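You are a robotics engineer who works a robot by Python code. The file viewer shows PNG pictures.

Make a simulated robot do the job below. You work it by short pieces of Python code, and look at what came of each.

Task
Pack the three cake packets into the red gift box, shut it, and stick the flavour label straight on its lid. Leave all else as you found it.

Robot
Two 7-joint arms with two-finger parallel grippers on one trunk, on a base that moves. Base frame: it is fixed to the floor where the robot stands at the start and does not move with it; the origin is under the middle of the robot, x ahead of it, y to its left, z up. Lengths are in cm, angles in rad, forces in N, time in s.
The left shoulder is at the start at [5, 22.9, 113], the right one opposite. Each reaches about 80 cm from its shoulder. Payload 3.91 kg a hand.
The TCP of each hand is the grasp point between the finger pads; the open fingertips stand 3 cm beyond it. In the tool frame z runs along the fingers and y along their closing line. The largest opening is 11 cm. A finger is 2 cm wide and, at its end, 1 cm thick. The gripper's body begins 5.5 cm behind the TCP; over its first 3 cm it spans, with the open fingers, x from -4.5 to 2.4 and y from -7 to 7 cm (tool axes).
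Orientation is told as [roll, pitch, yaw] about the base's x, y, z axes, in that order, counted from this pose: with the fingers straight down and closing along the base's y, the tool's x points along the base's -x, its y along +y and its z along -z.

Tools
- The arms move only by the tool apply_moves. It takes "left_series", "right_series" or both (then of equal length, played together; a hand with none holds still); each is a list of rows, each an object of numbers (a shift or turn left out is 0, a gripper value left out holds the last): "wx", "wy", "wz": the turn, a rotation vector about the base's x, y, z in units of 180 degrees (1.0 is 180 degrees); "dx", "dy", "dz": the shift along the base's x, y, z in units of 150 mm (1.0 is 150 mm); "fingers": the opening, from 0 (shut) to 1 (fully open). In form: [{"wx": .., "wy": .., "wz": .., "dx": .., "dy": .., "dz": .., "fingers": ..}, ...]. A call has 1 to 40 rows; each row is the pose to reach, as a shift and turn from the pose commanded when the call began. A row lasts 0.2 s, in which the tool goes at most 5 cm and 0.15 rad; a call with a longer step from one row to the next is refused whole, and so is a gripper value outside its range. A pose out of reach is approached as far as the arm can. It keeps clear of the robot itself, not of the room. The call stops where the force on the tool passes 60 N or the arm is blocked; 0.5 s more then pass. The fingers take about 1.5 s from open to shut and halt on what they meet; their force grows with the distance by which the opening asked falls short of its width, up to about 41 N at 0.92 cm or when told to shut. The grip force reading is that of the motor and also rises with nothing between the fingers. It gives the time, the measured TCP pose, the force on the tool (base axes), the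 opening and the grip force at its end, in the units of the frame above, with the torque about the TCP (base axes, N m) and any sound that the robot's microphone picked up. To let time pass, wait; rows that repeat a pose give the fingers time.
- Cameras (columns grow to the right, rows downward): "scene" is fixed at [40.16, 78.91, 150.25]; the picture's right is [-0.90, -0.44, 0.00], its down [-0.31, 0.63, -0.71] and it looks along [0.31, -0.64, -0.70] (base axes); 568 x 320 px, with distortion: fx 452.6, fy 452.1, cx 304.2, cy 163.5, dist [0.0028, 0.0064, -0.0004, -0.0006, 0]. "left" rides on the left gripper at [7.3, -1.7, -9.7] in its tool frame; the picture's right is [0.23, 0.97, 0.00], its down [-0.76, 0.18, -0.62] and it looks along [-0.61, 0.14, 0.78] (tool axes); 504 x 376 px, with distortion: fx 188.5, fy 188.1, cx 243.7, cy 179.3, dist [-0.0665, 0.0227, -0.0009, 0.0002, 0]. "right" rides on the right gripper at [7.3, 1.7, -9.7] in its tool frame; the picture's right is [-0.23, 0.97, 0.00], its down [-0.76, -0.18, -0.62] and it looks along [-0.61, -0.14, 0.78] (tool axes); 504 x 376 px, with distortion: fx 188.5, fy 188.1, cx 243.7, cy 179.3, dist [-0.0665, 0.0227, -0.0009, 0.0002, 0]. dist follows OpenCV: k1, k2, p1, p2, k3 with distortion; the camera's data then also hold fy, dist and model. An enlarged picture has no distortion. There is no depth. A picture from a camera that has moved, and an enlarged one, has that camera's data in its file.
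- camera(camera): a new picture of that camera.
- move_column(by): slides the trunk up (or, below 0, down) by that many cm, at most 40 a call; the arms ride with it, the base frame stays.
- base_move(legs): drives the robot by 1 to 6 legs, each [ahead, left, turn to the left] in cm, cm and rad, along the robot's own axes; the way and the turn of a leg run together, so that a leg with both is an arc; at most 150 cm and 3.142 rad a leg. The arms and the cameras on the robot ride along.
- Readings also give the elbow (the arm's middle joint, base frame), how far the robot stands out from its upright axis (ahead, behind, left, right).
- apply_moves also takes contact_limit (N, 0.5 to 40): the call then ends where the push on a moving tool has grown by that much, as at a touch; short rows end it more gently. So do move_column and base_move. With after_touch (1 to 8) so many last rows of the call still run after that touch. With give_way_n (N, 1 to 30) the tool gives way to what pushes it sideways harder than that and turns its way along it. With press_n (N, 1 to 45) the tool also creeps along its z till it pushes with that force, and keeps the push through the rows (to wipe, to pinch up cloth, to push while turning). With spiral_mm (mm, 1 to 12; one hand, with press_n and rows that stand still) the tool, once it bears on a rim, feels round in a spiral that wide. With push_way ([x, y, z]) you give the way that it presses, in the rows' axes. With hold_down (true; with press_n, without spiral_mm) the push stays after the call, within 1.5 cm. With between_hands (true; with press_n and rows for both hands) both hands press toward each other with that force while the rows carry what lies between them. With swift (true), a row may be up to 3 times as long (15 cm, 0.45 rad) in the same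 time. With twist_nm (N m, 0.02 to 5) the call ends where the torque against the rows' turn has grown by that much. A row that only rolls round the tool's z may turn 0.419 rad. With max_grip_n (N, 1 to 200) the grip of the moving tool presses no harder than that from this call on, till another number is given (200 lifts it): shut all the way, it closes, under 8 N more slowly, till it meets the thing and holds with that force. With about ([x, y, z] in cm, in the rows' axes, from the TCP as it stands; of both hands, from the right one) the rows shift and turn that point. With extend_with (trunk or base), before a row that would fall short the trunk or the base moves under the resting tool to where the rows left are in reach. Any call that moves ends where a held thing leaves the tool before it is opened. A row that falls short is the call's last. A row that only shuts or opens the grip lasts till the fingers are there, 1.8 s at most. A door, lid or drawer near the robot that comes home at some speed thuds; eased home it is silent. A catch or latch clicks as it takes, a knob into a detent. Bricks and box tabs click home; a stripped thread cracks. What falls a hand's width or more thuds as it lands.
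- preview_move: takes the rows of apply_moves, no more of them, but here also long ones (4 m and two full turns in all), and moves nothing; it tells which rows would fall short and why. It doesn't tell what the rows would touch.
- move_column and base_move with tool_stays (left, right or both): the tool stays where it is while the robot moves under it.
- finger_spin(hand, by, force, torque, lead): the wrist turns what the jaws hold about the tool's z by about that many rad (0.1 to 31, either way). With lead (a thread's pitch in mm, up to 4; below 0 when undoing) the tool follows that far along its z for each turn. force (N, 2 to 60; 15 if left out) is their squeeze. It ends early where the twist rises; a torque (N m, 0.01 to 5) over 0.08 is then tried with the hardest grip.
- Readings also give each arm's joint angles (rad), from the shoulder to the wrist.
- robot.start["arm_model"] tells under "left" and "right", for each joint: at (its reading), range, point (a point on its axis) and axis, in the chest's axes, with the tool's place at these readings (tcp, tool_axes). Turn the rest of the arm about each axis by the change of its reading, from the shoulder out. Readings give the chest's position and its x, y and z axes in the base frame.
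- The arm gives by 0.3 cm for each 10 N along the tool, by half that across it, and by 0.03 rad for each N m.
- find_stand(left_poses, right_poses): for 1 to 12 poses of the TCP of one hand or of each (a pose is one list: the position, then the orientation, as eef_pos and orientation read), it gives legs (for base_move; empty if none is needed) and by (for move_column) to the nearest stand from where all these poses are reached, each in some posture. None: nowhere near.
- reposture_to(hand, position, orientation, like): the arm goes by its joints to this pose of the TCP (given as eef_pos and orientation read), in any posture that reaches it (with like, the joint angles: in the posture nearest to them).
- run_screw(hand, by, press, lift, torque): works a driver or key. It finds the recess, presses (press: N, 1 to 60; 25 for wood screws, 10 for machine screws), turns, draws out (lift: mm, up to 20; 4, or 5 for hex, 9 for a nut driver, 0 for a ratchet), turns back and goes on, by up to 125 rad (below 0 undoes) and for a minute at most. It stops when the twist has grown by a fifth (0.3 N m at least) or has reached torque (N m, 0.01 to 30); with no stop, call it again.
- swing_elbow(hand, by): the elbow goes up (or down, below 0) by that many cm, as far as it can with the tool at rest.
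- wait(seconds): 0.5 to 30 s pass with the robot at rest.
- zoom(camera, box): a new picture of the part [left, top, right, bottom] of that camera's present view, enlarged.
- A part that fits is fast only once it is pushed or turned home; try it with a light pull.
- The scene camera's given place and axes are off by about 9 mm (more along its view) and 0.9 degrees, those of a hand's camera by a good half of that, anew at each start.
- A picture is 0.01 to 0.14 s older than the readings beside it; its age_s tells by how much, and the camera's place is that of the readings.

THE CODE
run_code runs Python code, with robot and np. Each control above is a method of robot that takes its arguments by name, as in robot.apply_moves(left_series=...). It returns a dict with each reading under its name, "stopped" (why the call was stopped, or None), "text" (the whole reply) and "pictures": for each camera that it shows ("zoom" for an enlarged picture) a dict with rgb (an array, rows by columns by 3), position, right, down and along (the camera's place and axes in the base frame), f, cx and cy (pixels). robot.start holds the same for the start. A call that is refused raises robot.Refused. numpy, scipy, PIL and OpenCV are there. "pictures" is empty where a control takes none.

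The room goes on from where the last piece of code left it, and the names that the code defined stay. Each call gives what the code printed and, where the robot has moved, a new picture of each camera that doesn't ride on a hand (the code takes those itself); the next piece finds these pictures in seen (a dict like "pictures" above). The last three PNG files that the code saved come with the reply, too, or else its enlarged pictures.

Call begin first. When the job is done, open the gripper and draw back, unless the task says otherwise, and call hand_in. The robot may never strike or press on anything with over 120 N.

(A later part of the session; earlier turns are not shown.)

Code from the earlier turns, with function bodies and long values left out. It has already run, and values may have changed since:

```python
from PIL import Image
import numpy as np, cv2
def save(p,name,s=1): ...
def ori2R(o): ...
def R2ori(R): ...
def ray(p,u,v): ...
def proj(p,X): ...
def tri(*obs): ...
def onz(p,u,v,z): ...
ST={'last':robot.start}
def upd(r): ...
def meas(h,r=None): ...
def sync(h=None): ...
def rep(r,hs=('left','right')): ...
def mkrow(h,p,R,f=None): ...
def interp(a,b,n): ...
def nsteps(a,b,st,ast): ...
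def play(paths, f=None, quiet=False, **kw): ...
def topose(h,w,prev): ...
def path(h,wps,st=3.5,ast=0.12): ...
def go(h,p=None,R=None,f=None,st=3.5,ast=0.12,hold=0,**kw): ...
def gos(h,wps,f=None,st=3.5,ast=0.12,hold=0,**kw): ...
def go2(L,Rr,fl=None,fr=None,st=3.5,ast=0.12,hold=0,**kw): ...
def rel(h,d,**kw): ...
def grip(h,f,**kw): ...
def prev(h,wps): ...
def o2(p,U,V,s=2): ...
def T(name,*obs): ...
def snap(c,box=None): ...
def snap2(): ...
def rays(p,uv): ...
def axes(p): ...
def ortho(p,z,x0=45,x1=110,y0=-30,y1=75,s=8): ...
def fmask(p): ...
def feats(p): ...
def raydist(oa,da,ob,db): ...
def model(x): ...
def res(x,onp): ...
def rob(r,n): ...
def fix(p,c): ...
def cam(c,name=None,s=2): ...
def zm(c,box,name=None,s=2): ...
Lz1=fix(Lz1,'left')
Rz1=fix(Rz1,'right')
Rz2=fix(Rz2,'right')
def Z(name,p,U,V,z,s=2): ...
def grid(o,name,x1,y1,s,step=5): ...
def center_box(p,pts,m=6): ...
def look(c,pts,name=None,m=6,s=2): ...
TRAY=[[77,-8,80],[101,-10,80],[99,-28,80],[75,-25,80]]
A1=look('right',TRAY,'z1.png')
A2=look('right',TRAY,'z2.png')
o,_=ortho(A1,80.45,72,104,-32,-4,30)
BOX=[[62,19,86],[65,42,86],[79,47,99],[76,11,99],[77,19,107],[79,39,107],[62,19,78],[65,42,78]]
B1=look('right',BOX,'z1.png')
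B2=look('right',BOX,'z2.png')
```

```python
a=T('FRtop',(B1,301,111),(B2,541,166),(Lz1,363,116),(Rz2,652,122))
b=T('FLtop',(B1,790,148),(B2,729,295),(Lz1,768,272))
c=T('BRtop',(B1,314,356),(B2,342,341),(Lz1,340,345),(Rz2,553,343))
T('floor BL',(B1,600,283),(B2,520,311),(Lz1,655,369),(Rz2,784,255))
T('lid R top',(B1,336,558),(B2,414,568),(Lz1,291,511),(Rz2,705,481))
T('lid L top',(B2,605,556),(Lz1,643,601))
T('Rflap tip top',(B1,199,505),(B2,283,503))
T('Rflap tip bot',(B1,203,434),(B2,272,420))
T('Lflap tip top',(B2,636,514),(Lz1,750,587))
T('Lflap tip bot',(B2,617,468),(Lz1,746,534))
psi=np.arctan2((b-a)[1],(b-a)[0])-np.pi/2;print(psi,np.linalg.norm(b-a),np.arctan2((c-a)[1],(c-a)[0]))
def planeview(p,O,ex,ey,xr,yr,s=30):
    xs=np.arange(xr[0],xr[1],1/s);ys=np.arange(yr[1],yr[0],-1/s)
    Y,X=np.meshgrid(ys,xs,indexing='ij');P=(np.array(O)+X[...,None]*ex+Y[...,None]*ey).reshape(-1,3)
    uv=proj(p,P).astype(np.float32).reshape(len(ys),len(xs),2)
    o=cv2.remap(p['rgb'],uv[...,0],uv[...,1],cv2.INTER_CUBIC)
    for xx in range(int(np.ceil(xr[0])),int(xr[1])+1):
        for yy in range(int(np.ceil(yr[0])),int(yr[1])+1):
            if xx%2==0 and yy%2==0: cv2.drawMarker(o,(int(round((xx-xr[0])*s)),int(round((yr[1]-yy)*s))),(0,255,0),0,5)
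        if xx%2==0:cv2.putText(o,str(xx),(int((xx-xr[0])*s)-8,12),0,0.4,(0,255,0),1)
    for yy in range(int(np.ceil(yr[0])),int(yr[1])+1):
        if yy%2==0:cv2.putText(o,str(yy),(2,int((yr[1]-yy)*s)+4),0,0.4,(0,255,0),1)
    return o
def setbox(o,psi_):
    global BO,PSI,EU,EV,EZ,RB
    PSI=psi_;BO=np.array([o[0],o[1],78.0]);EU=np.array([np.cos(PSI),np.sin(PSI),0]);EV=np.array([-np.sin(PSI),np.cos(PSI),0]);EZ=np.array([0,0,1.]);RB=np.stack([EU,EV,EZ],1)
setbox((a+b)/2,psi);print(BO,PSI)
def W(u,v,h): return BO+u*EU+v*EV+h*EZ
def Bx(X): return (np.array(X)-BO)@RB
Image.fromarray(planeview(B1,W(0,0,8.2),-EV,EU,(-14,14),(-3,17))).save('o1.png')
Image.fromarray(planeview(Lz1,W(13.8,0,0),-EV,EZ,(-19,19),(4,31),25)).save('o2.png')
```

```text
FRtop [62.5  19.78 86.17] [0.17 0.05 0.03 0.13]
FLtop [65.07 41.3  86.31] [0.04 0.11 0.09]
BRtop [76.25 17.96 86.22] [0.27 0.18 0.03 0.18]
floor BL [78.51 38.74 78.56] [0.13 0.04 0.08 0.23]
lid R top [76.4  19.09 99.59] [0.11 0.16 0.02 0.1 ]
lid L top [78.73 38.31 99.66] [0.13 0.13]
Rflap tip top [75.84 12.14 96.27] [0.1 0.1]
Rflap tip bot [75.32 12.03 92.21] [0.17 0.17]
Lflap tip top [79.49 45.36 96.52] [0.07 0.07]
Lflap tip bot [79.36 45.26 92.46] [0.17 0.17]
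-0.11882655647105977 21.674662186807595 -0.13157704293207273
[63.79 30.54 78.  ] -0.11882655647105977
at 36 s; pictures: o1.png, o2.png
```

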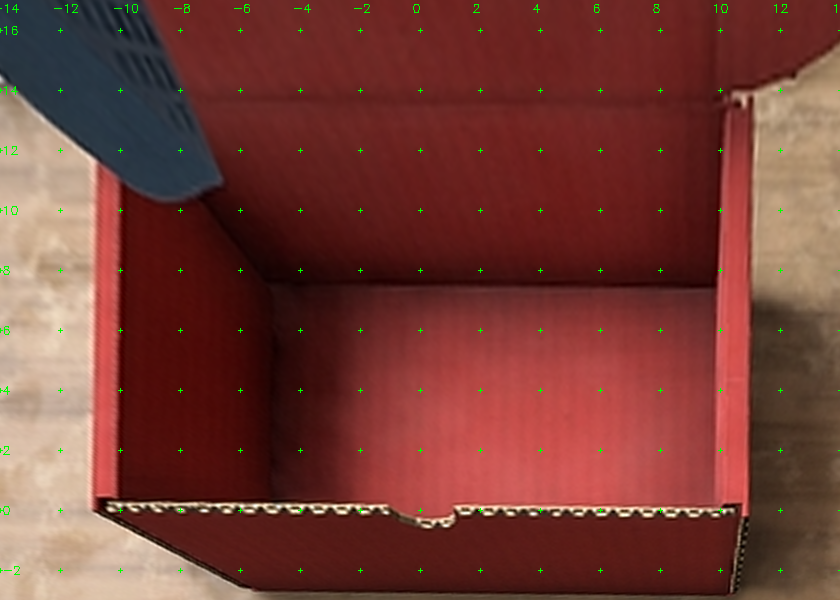

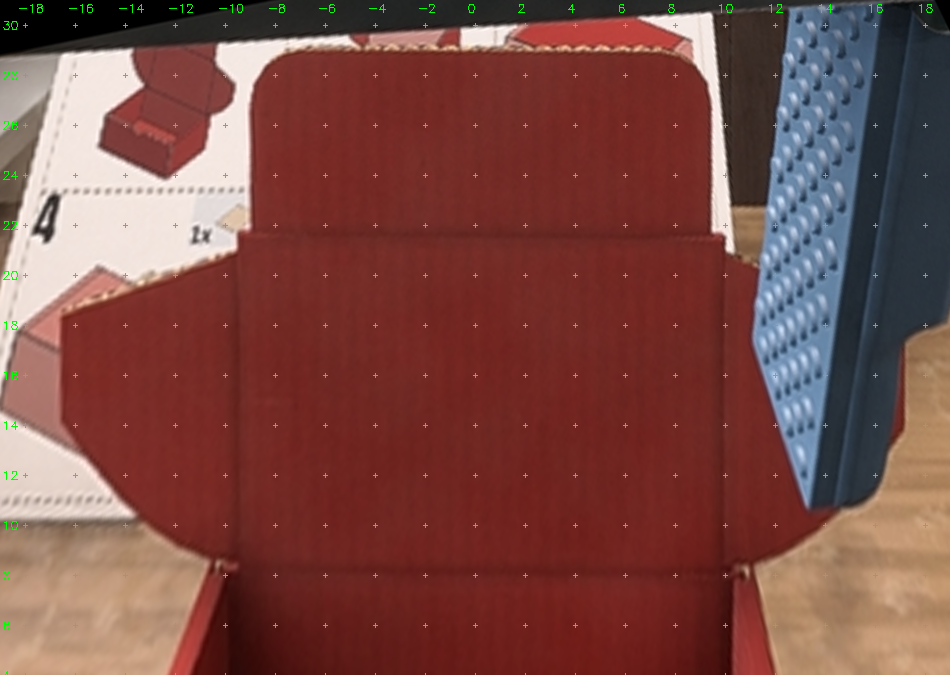

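```python
setbox([63.8,30.5],-0.123)
def tcp(tip,R): return np.array(tip,float)-3*R[:,2]
Rp=ori2R([0,-0.2,-0.087]);Ry=ori2R([0,-0.2,-0.135]);Rpl=ori2R([0,-0.2,PSI-np.pi/2]);Rk=ori2R([0,0,-np.pi/2])
prev('right',[([78,-8,100],Rp),(tcp([91.2,-15.05,85],Rp),Rp),(tcp([91.2,-15.05,79.3],Rp),Rp),(tcp([91.2,-22.4,79.7],Ry),Ry),([75,-5,97],Rp),([66,12,97],Rpl),(tcp(W(6.3,0,14),Rpl),Rpl),(tcp(W(6.3,0,1.2),Rpl),Rpl)])
gos('right',[([76,-8,100],Rp),(tcp([91.2,-15.05,84],Rp),Rp)],f=6.6/11,hold=2)
G=zm('right',[170,90,330,209],'z1.png')
zm('scene',[260,45,360,115],'z2.png');
```

```text
every row is in reach
t=39.5 stopped=None
 right pos=[90.51, -14.95, 86.99] ori=[-0.004, -0.203, -0.084] F=[-0.8, -0.2, -0.5] T=[-0.01, -0.01, 0.01] w=6.67 gf=0.1 elbow=[59.94, -25.4, 113.62] 
  right joints allow a turn about the tool's z of: [5.585, -0.349]
at 39 s; pictures: scene, z1.png, z2.png
```

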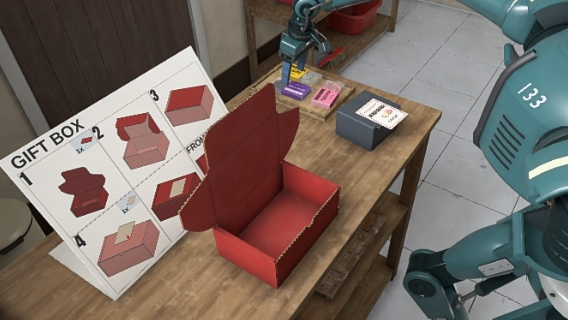

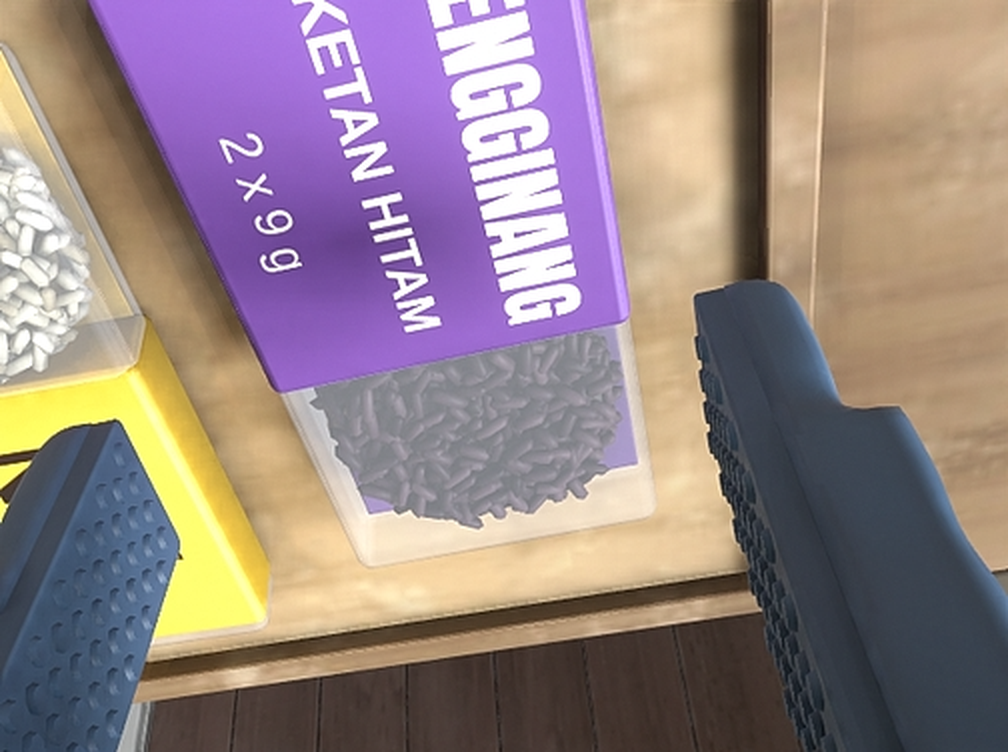

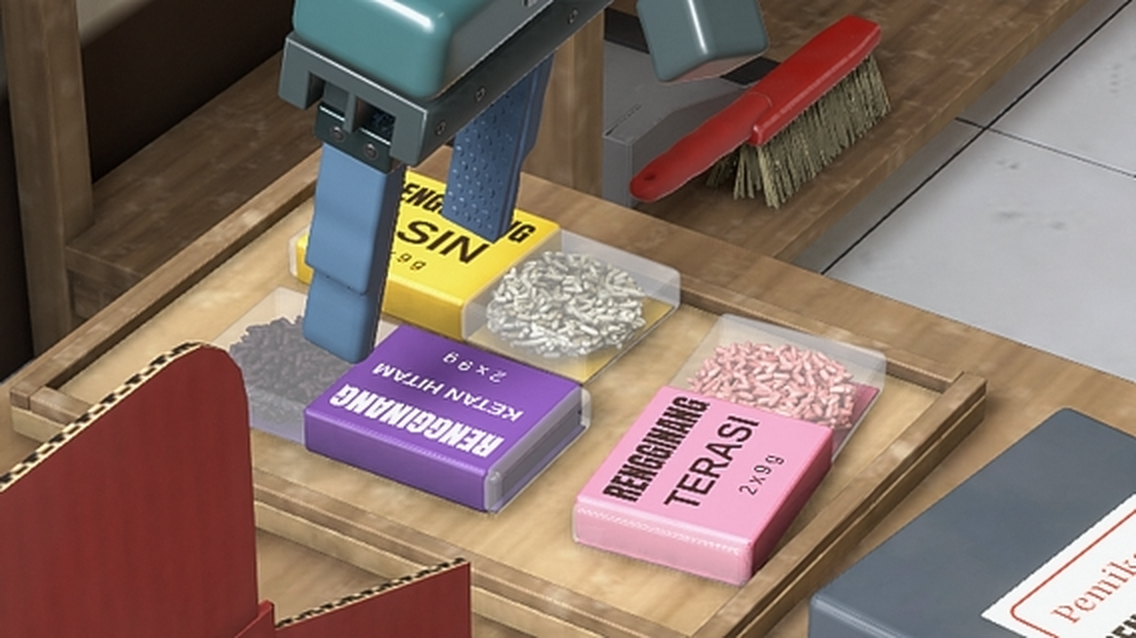

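```python
p,R=meas('right');w=ST['last']['right_grip_width']
print(proj(G,[p+R@[sx,sy*w/2,3] for sx in(1,-1) for sy in(1,-1)])*2)
Z('sleeve far R',G,277,391,80.45);Z('sleeve far L',G,626,319,80.45)
go('right',tcp([91.2,-15.05,79.3],Rp),Rp,st=1.5,contact_limit=4,hold=1)
grip('right',0,max_grip_n=6)
zm('scene',[260,45,360,115],'z2.png');
```

```text
[[688.57 297.37]
 [126.66 419.4 ]
 [708.11 446.03]
 [190.61 548.25]]
sleeve far R [ 92.74 -17.9   80.45]
sleeve far L [ 93.25 -12.47  80.45]
t=41.8 stopped=None
 right pos=[90.43, -14.95, 82.08] ori=[-0.004, -0.205, -0.084] F=[-0.1, 0.6, 0.5] T=[0.04, 0.0, 0.0] w=6.67 gf=0.5 elbow=[60.41, -24.19, 111.41] 
  right joints allow a turn about the tool's z of: [5.585, -0.349]
t=42.9 stopped=None
 right pos=[90.43, -14.97, 82.09] ori=[-0.004, -0.205, -0.084] F=[-0.6, 0.4, -0.1] T=[-0.01, -0.05, 0.02] w=5.55 gf=8.0 elbow=[60.41, -24.19, 111.41] 
  right joints allow a turn about the tool's z of: [5.585, -0.349]
at 43 s; pictures: scene, z2.png
```

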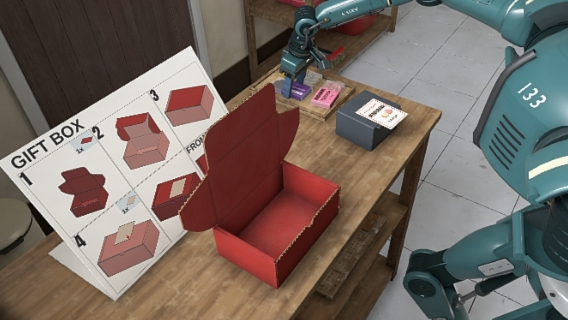

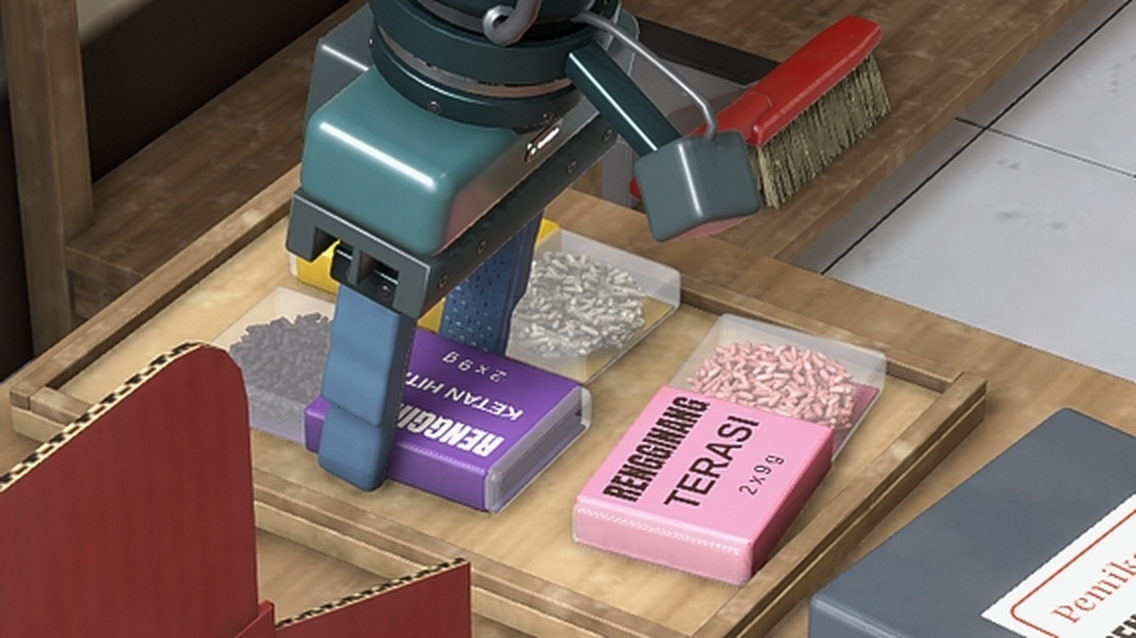

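```python
rel('right',[0,0,6],st=1.5,quiet=True)
gos('right',[([85,-13,96],Rp),([70,-4,97],[0,-0.2,-1.0]),(tcp(W(3,-18,16),Rpl),Rpl),(tcp(W(3,0.8,15),Rpl),Rpl),(tcp(W(6.0,0.8,12),Rpl),Rpl)],hold=1)
cam('right','r.png')
zm('scene',[170,120,370,290],'z2.png');
```

```text
t=49.7 stopped=None
 right pos=[69.95, 31.32, 92.85] ori=[-0.003, -0.202, -1.694] F=[-0.3, 0.6, 0.1] T=[0.04, -0.01, 0.01] w=5.55 gf=8.3 elbow=[59.84, 7.22, 116.74] 
  right joints allow a turn about the tool's z of: [3.142, -2.793]
at 50 s; pictures: scene, r.png, z2.png
```

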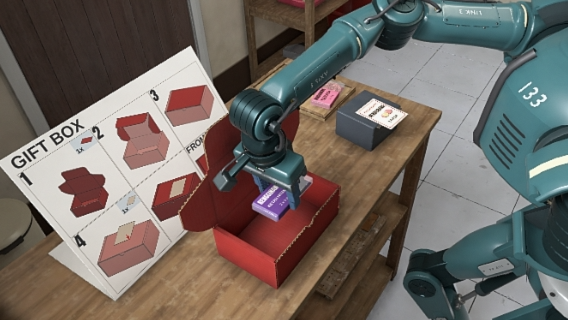

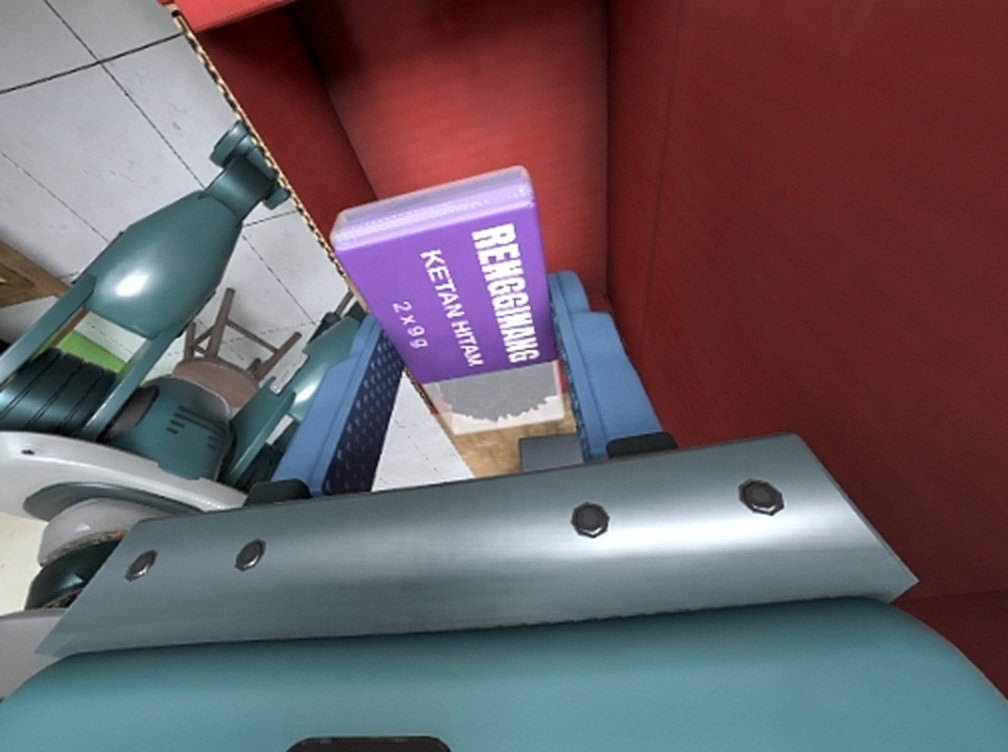

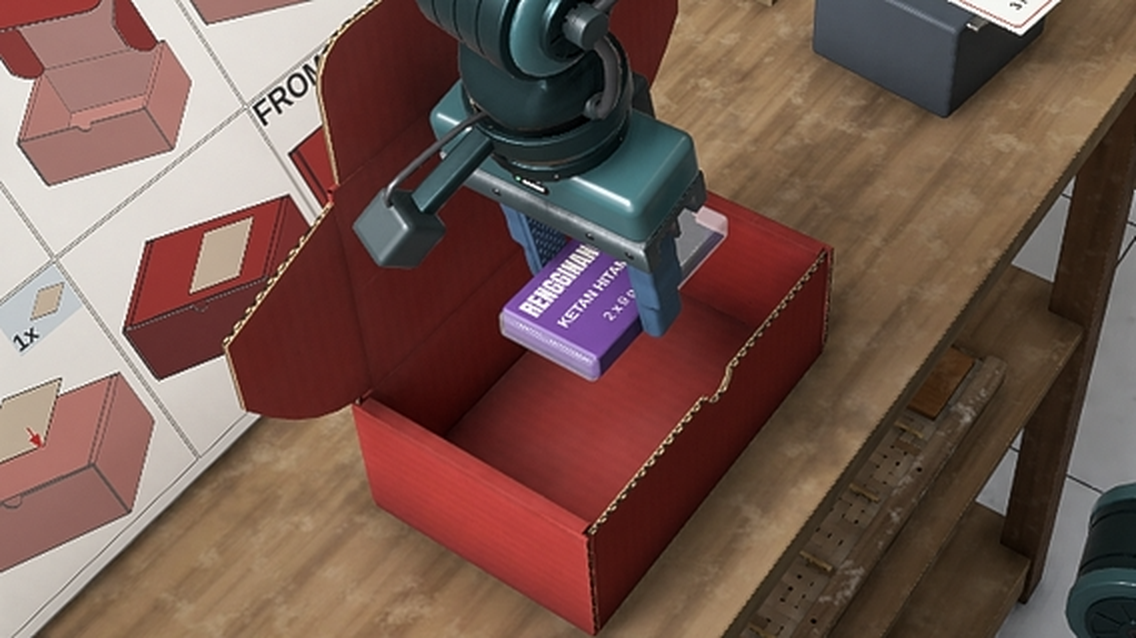

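```python
go('right',tcp(W(6.5,0.8,4),Rpl),Rpl,st=2,quiet=True)
r=go('right',tcp(W(6.5,0.8,0.85),Rpl),Rpl,st=0.4,contact_limit=2.5,hold=1)
p,R=meas('right');print('tip',Bx(p+3*R[:,2]))
zm('scene',[170,120,370,290],'z1.png');
```

```text
t=53.1 stopped=None
 right pos=[70.47, 31.21, 81.74] ori=[-0.002, -0.202, -1.694] F=[-0.9, -0.1, -0.2] T=[-0.03, 0.0, 0.0] w=5.55 gf=8.2 elbow=[59.3, 8.95, 109.22] 
  right joints allow a turn about the tool's z of: [3.142, -2.793]
tip [6.53 0.92 0.8 ]
at 53 s; pictures: scene, z1.png
```

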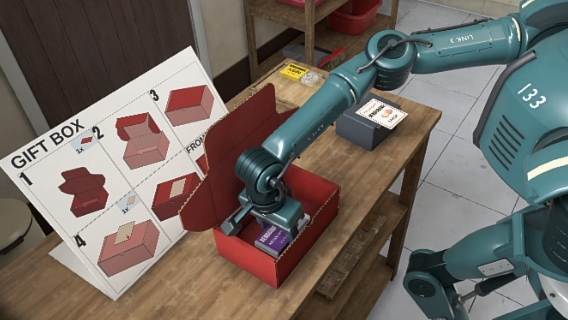

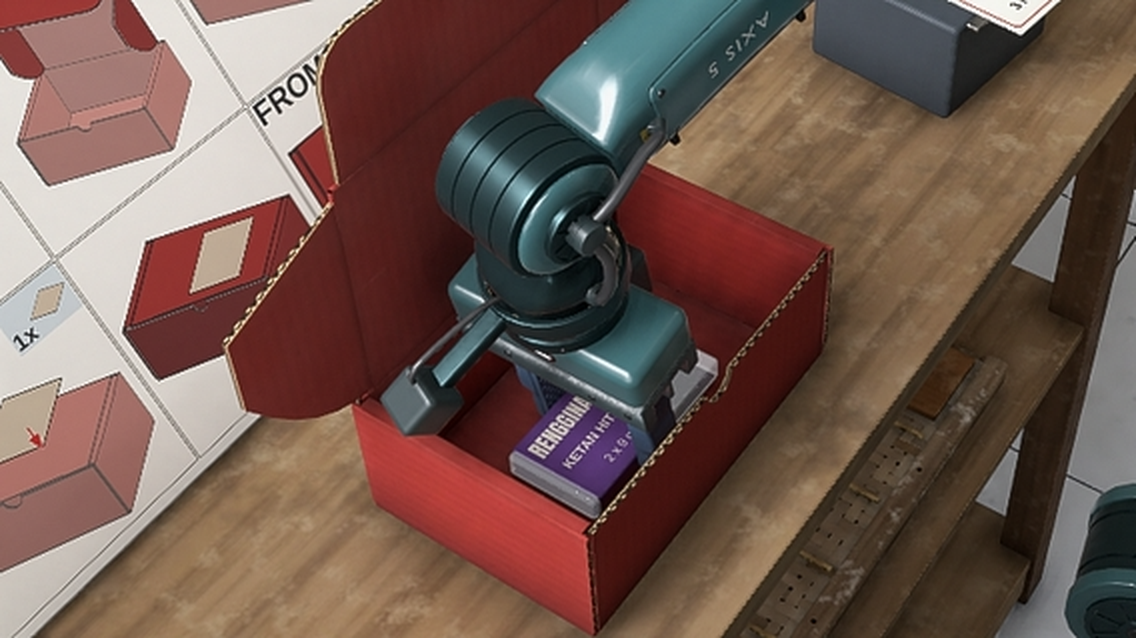

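```python
grip('right',6.6/11,quiet=True)
go('right',tcp(W(6.3,0.8,13),Rpl),Rpl,st=2.5,quiet=True,hold=1)
P1=cam('right','r.png')
def box_to_tray(Rg,tip):
    gos('right',[(tcp(W(3,0.8,15),Rpl),Rpl),(tcp(W(3,-18,16),Rpl),Rpl),([70,-4,97],[0,-0.2,-1.0]),([85,-13,96],Rg),(tcp([tip[0],tip[1],84],Rg),Rg)],hold=2)
tipy=[91.4,-22.5,79.85]
box_to_tray(Ry,tipy)
G=zm('right',[130,40,370,209],'z1.png')
o,_=ortho(G,80.45,84,102,-30,-14,50);grid(o,'o1.png',102,-14,50,1)
```

```text
t=61.1 stopped=None
 right pos=[90.64, -22.21, 87.0] ori=[0.0, -0.197, -0.134] F=[0.3, 1.2, 0.1] T=[0.02, 0.03, -0.01] w=6.65 gf=0.1 elbow=[58.25, -27.08, 112.21] 
  right joints allow a turn about the tool's z of: [5.76, -0.175]
at 61 s; pictures: scene, r.png, z1.png, o1.png
```

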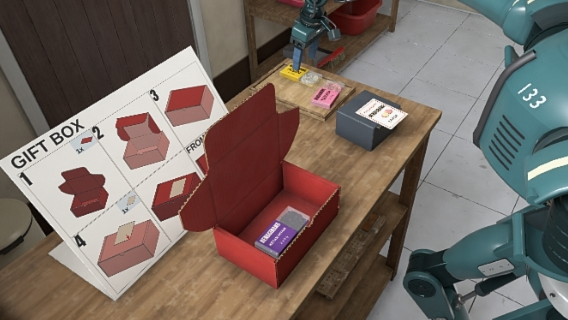

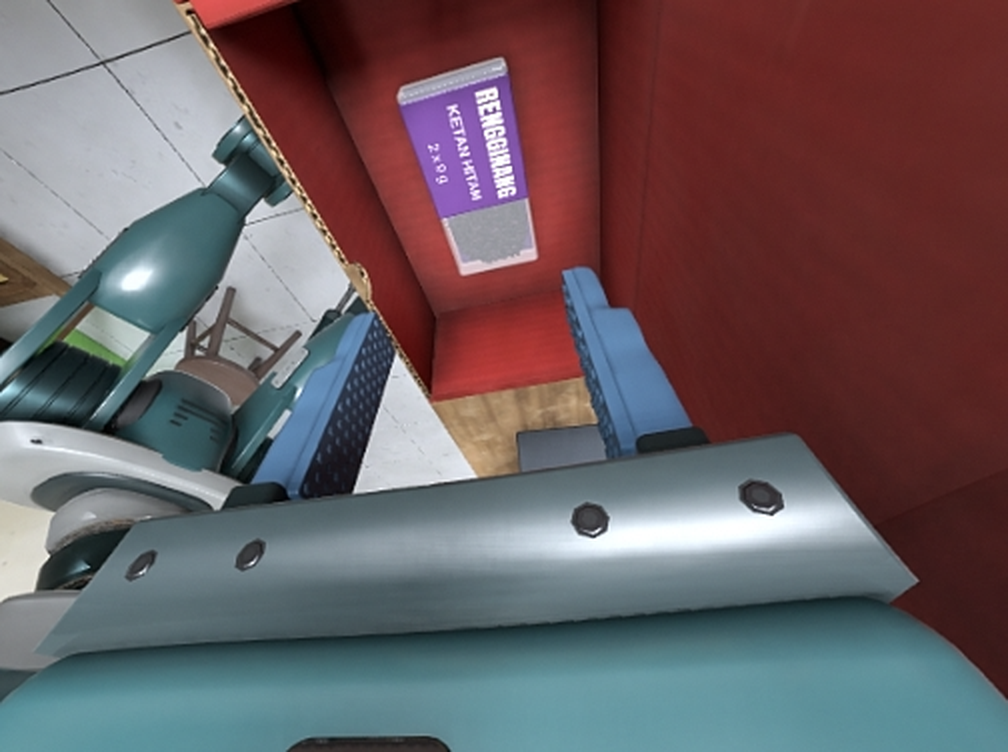

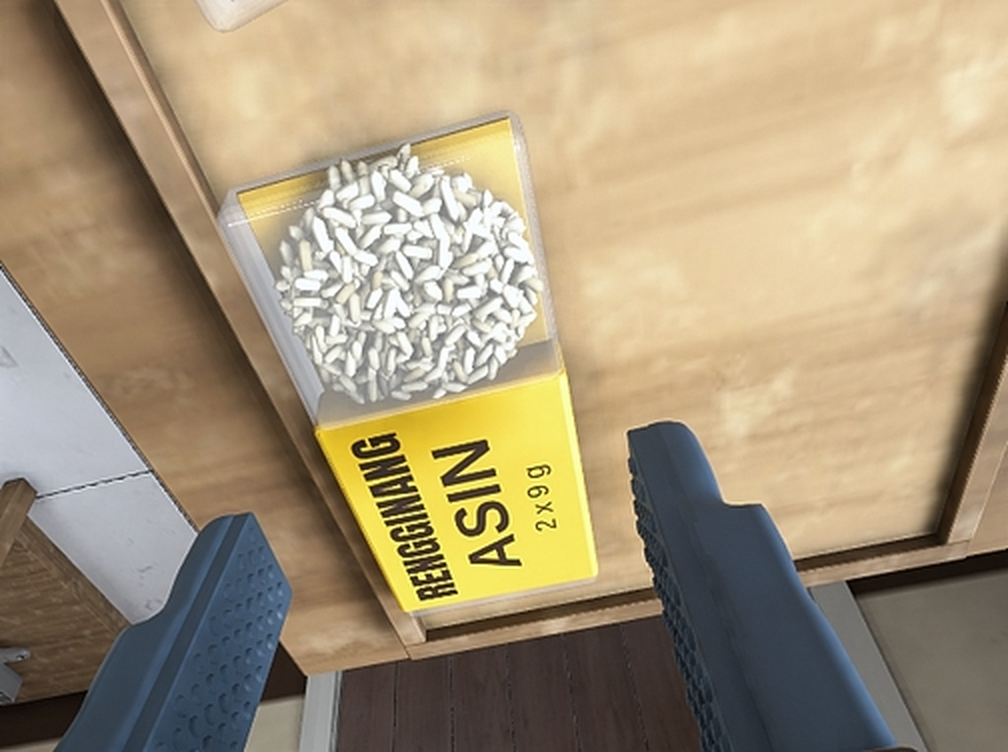

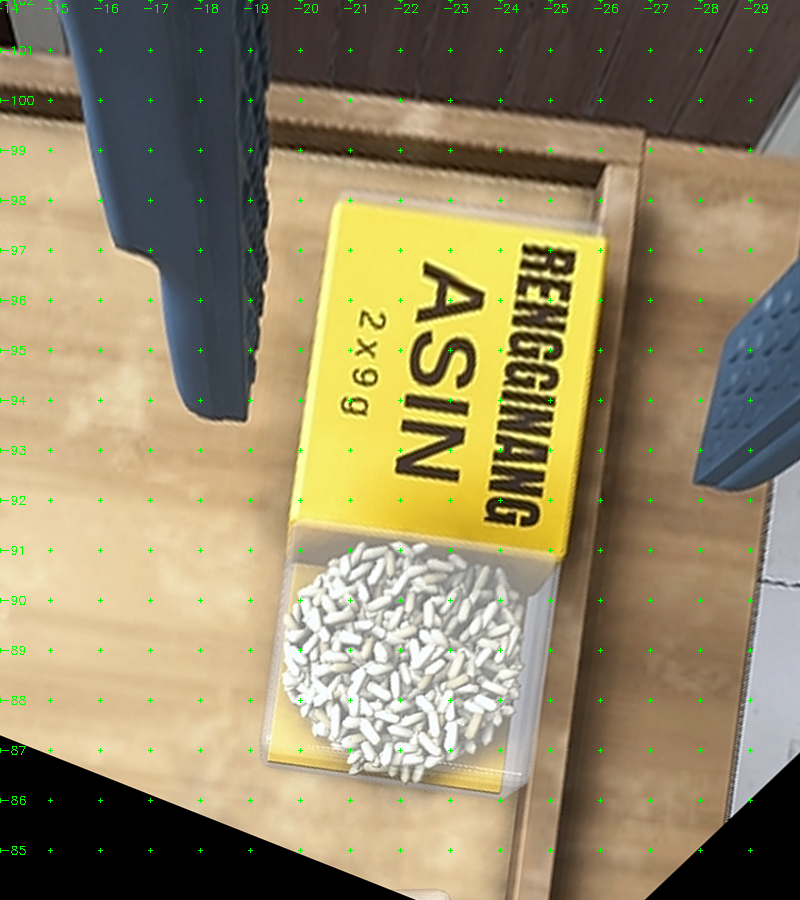

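```python
def tip(h):
    p,R=meas(h);return p+3*R[:,2]
go('right',tcp([91.6,-22.6,81.2],Ry),Ry,st=1.5,hold=2,quiet=True);print(tip('right'))
go('right',tcp([91.6,-22.6,79.8],Ry),Ry,st=0.4,contact_limit=2.5,hold=1);print(tip('right'))
zm('scene',[260,45,360,115],'z2.png');
```

```text
[ 91.61 -22.48  81.26]
t=63.2 stopped=None
 right pos=[91.07, -22.57, 82.76] ori=[0.0, -0.197, -0.136] F=[0.5, 1.3, -0.3] T=[-0.01, 0.0, 0.0] w=6.65 gf=0.1 elbow=[58.99, -26.47, 110.11] 
  right joints allow a turn about the tool's z of: [5.76, -0.175]
[ 91.65 -22.65  79.82]
at 63 s; pictures: scene, z2.png
```

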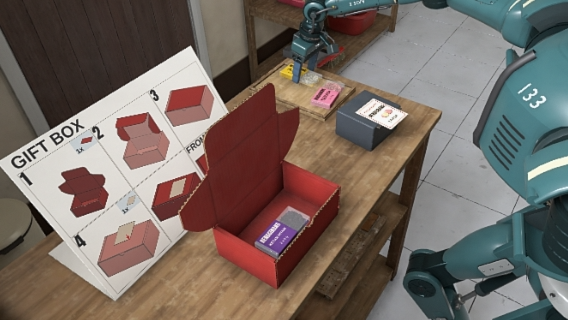

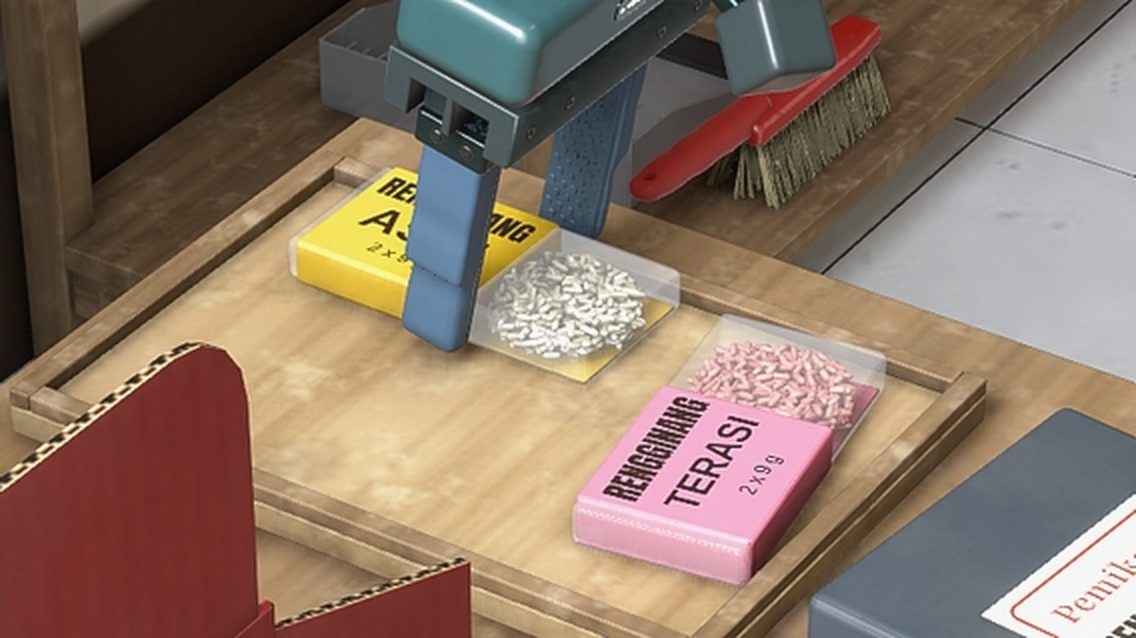

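```python
go('right',tcp([91.6,-22.6,79.65],Ry),Ry,st=0.4,contact_limit=2.5,hold=1,quiet=True);print(tip('right'))
grip('right',0,max_grip_n=6)
rel('right',[0,0,0.4],st=0.4,quiet=True)
go('right',tcp([91.2,-18.6,80.05],Ry),Ry,st=1.0,quiet=True)
go('right',tcp([91.2,-18.6,79.65],Ry),Ry,st=0.4,hold=1)
grip('right',6.6/11,quiet=True)
go('right',tcp([91.2,-18.6,79.2],Ry),Ry,st=0.4,contact_limit=2.5,hold=1,quiet=True);print(tip('right'))
grip('right',0,max_grip_n=6)
zm('scene',[260,45,360,115],'z2.png');
G=zm('right',[130,40,370,209],'z1.png')
```

```text
t=64.3 stopped=stopped in row 2 (right hand): the force on the tool changed by as much as was asked; the commanded pose now lies on the row's line, as far along as the tool got
 right pos=[91.06, -22.53, 82.75] ori=[0.0, -0.197, -0.136] F=[0.4, -0.3, -0.2] T=[0.01, 0.02, -0.02] w=6.65 gf=0.0 elbow=[58.99, -26.47, 110.11] 
  right joints allow a turn about the tool's z of: [5.76, -0.175] | stopped in row 2 (right hand): the force on the tool changed by as much as was asked; the commanded pose now lies on the row's line, as far along as the tool got
[ 91.64 -22.61  79.81]
t=65.5 stopped=None
 right pos=[91.06, -22.54, 82.76] ori=[-0.002, -0.197, -0.136] F=[0.2, 0.0, 1.1] T=[0.01, -0.04, -0.01] w=5.57 gf=8.3 elbow=[58.99, -26.47, 110.11] 
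  right joints allow a turn about the tool's z of: [5.76, -0.175]
t=68.0 stopped=None
 right pos=[90.7, -18.46, 82.78] ori=[0.0, -0.197, -0.136] F=[-0.3, -0.3, 2.1] T=[-0.02, 0.05, -0.02] w=5.57 gf=8.4 elbow=[59.59, -25.92, 110.61] 
  right joints allow a turn about the tool's z of: [5.585, -0.349]
[ 91.33 -18.53  79.2 ]
t=70.6 stopped=None
 right pos=[90.74, -18.44, 82.14] ori=[0.0, -0.197, -0.136] F=[0.1, 0.3, -0.9] T=[0.01, 0.02, 0.0] w=5.53 gf=8.6 elbow=[59.55, -25.82, 110.44] 
  right joints allow a turn about the tool's z of: [5.585, -0.349]
at 71 s; pictures: scene, z2.png, z1.png
```

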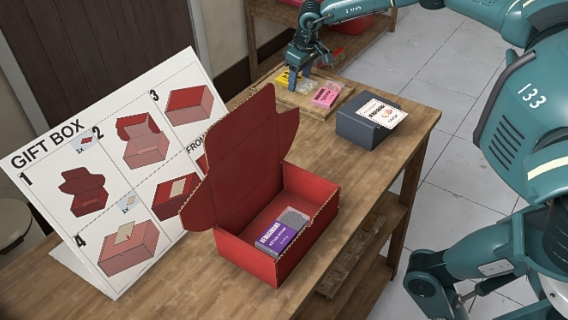

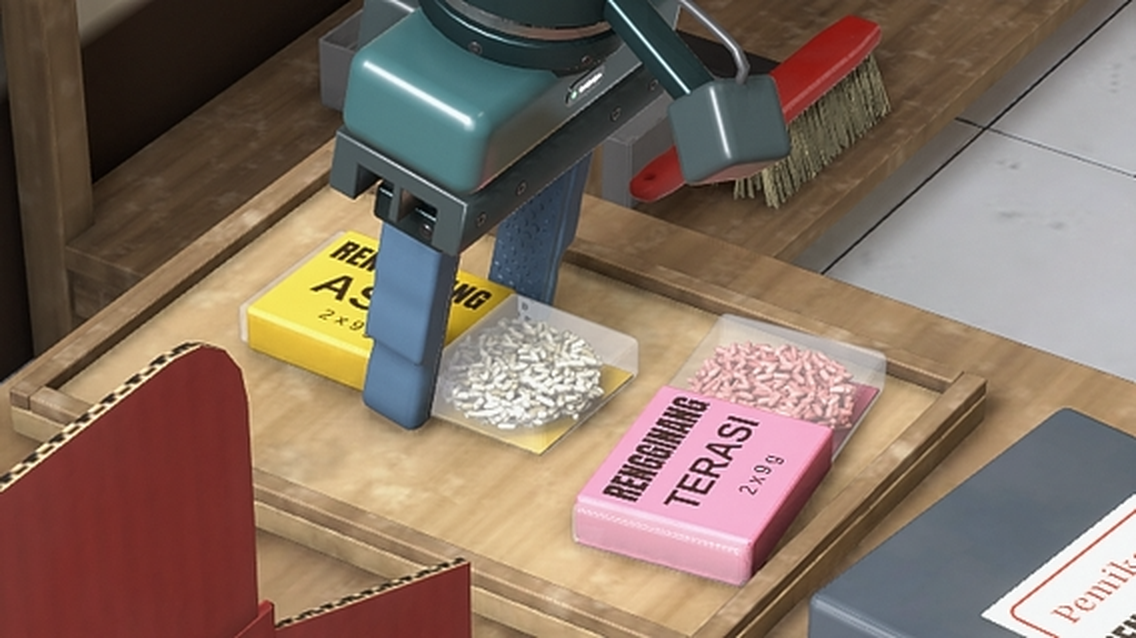

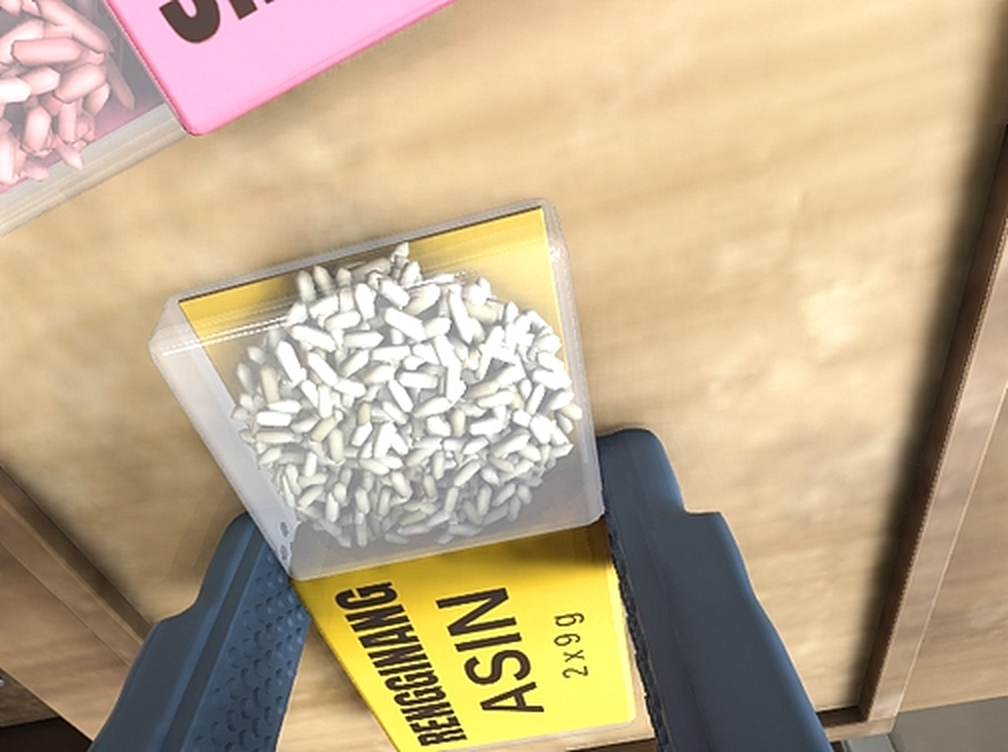

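```python
def tray_to_box(Rg,v):
    rel('right',[0,0,6],st=1.5,quiet=True)
    gos('right',[([85,-13,96],Rg),([70,-4,97],[0,-0.2,-1.0]),(tcp(W(3,-18,16),Rpl),Rpl),(tcp(W(3,v,15),Rpl),Rpl),(tcp(W(6.5,v,12),Rpl),Rpl)],hold=1)
tray_to_box(Ry,0.5)
go('right',tcp(W(6.5,0.5,4.5),Rpl),Rpl,st=2,quiet=True,hold=1)
r=go('right',tcp(W(6.5,0.5,2.75),Rpl),Rpl,st=0.3,contact_limit=3.5,hold=1)
print(Bx(tip('right')))
zm('scene',[170,120,370,290],'z1.png');cam('right','r.png');
```

```text
t=77.7 stopped=None
 right pos=[70.49, 30.96, 93.0] ori=[0.0, -0.202, -1.691] F=[0.3, 0.1, 0.2] T=[-0.02, -0.03, 0.01] w=5.53 gf=8.3 elbow=[59.98, 7.01, 115.45] 
  right joints allow a turn about the tool's z of: [3.142, -2.793]
t=80.4 stopped=None
 right pos=[70.43, 30.89, 83.6] ori=[0.002, -0.202, -1.691] F=[0.6, -0.3, -0.5] T=[0.03, -0.02, 0.02] w=5.53 gf=8.2 elbow=[60.06, 7.97, 110.42] 
  right joints allow a turn about the tool's z of: [3.142, -2.793]
[6.54 0.6  2.66]
at 80 s; pictures: scene, z1.png, r.png
```

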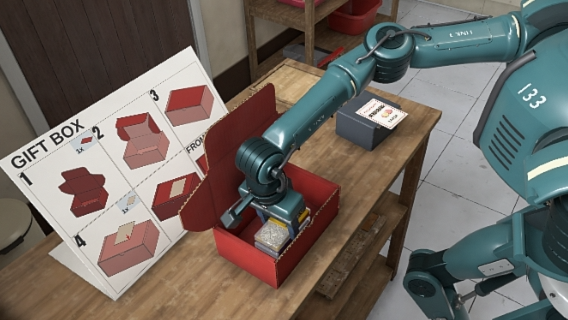

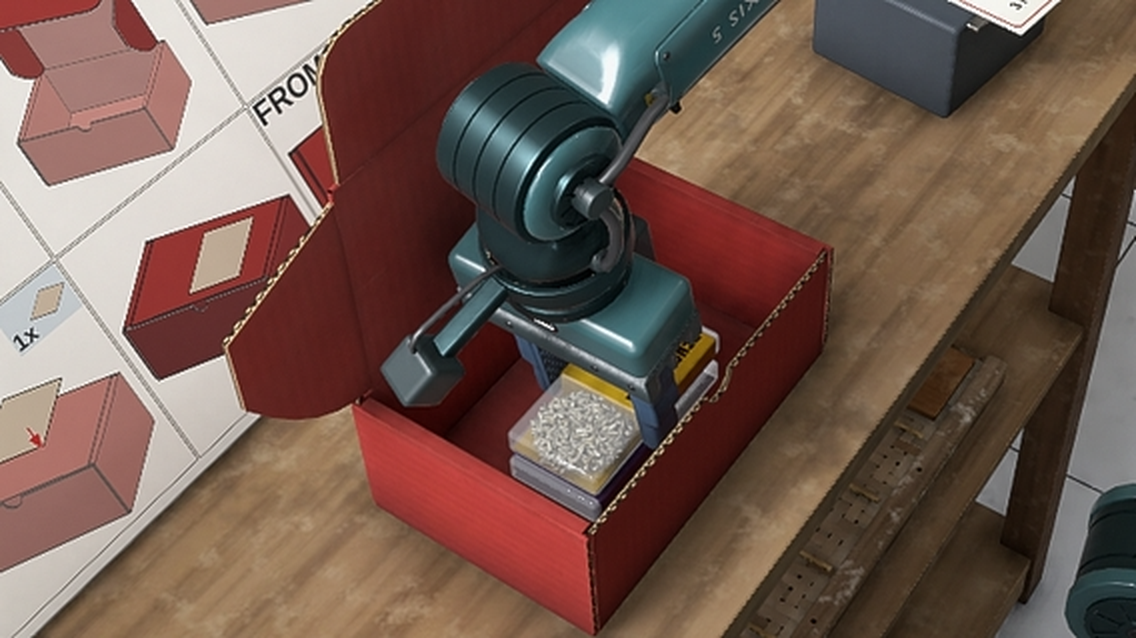

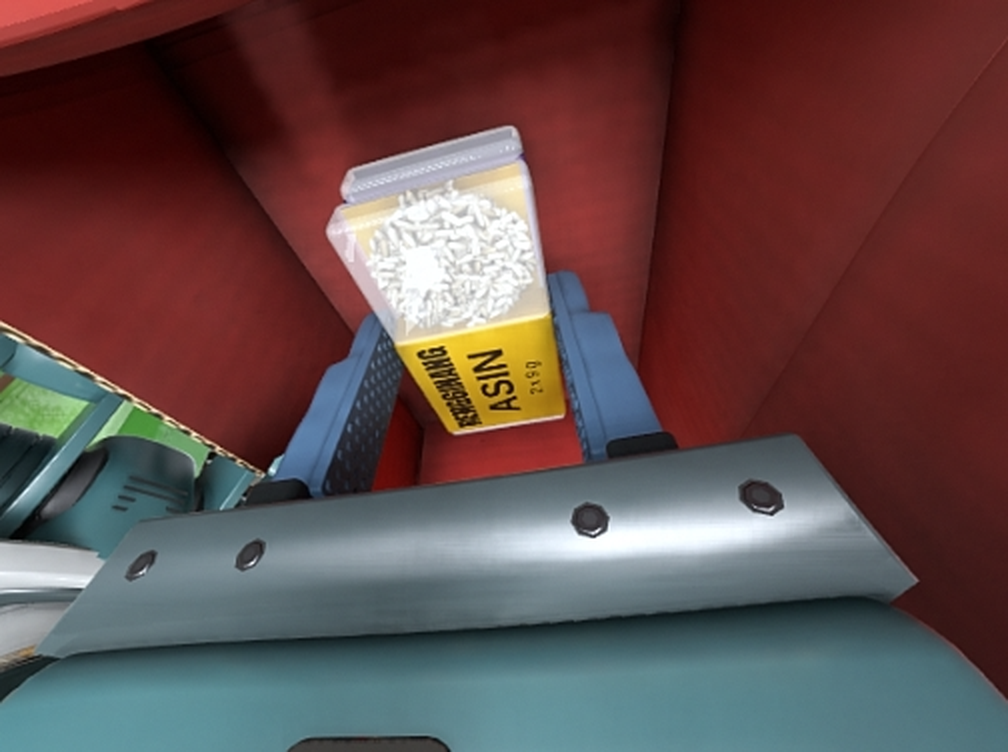

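```python
Z('disp back R',Rz1,388,401,85.2);Z('disp back L',Rz1,652,401,85.2)
r=go('right',tcp(W(6.5,0.5,2.5),Rpl),Rpl,st=0.15,contact_limit=3.5,hold=2);print(Bx(tip('right')))
grip('right',6.6/11,quiet=True)
go('right',tcp(W(6.3,0.5,13),Rpl),Rpl,st=2.5,quiet=True,hold=1)
P2=cam('right','r.png')
Rk=ori2R([0,-0.1,-1.575])
gos('right',[(tcp(W(3,0.8,15),Rpl),Rpl),(tcp(W(3,-18,16),Rpl),Rpl),([70,-4,97],Rk),([81.3,-17,94],Rk),(tcp([81.3,-17.2,84],Rk),Rk)],hold=2)
G=zm('right',[130,40,370,209],'z1.png')
o,_=ortho(G,80.45,72,90,-26,-8,50);grid(o,'o1.png',90,-8,50,1)
```

```text
disp back R [ 70.73 -15.52  85.2 ]
disp back L [73.66 -4.11 85.2 ]
t=81.4 stopped=None
 right pos=[70.48, 30.92, 83.24] ori=[0.002, -0.202, -1.691] F=[0.8, 0.7, 0.3] T=[0.04, -0.02, -0.02] w=5.53 gf=8.3 elbow=[59.94, 7.79, 110.05] 
  right joints allow a turn about the tool's z of: [3.142, -2.793]
[6.59 0.63 2.3 ]
t=88.5 stopped=None
 right pos=[81.25, -16.95, 86.95] ori=[-0.005, -0.102, -1.572] F=[0.5, -1.7, -0.4] T=[-0.01, 0.0, 0.03] w=6.64 gf=0.1 elbow=[56.6, -29.26, 114.35] 
  right joints allow a turn about the tool's z of: [3.84, -1.92]
at 88 s; pictures: scene, r.png, z1.png, o1.png
```

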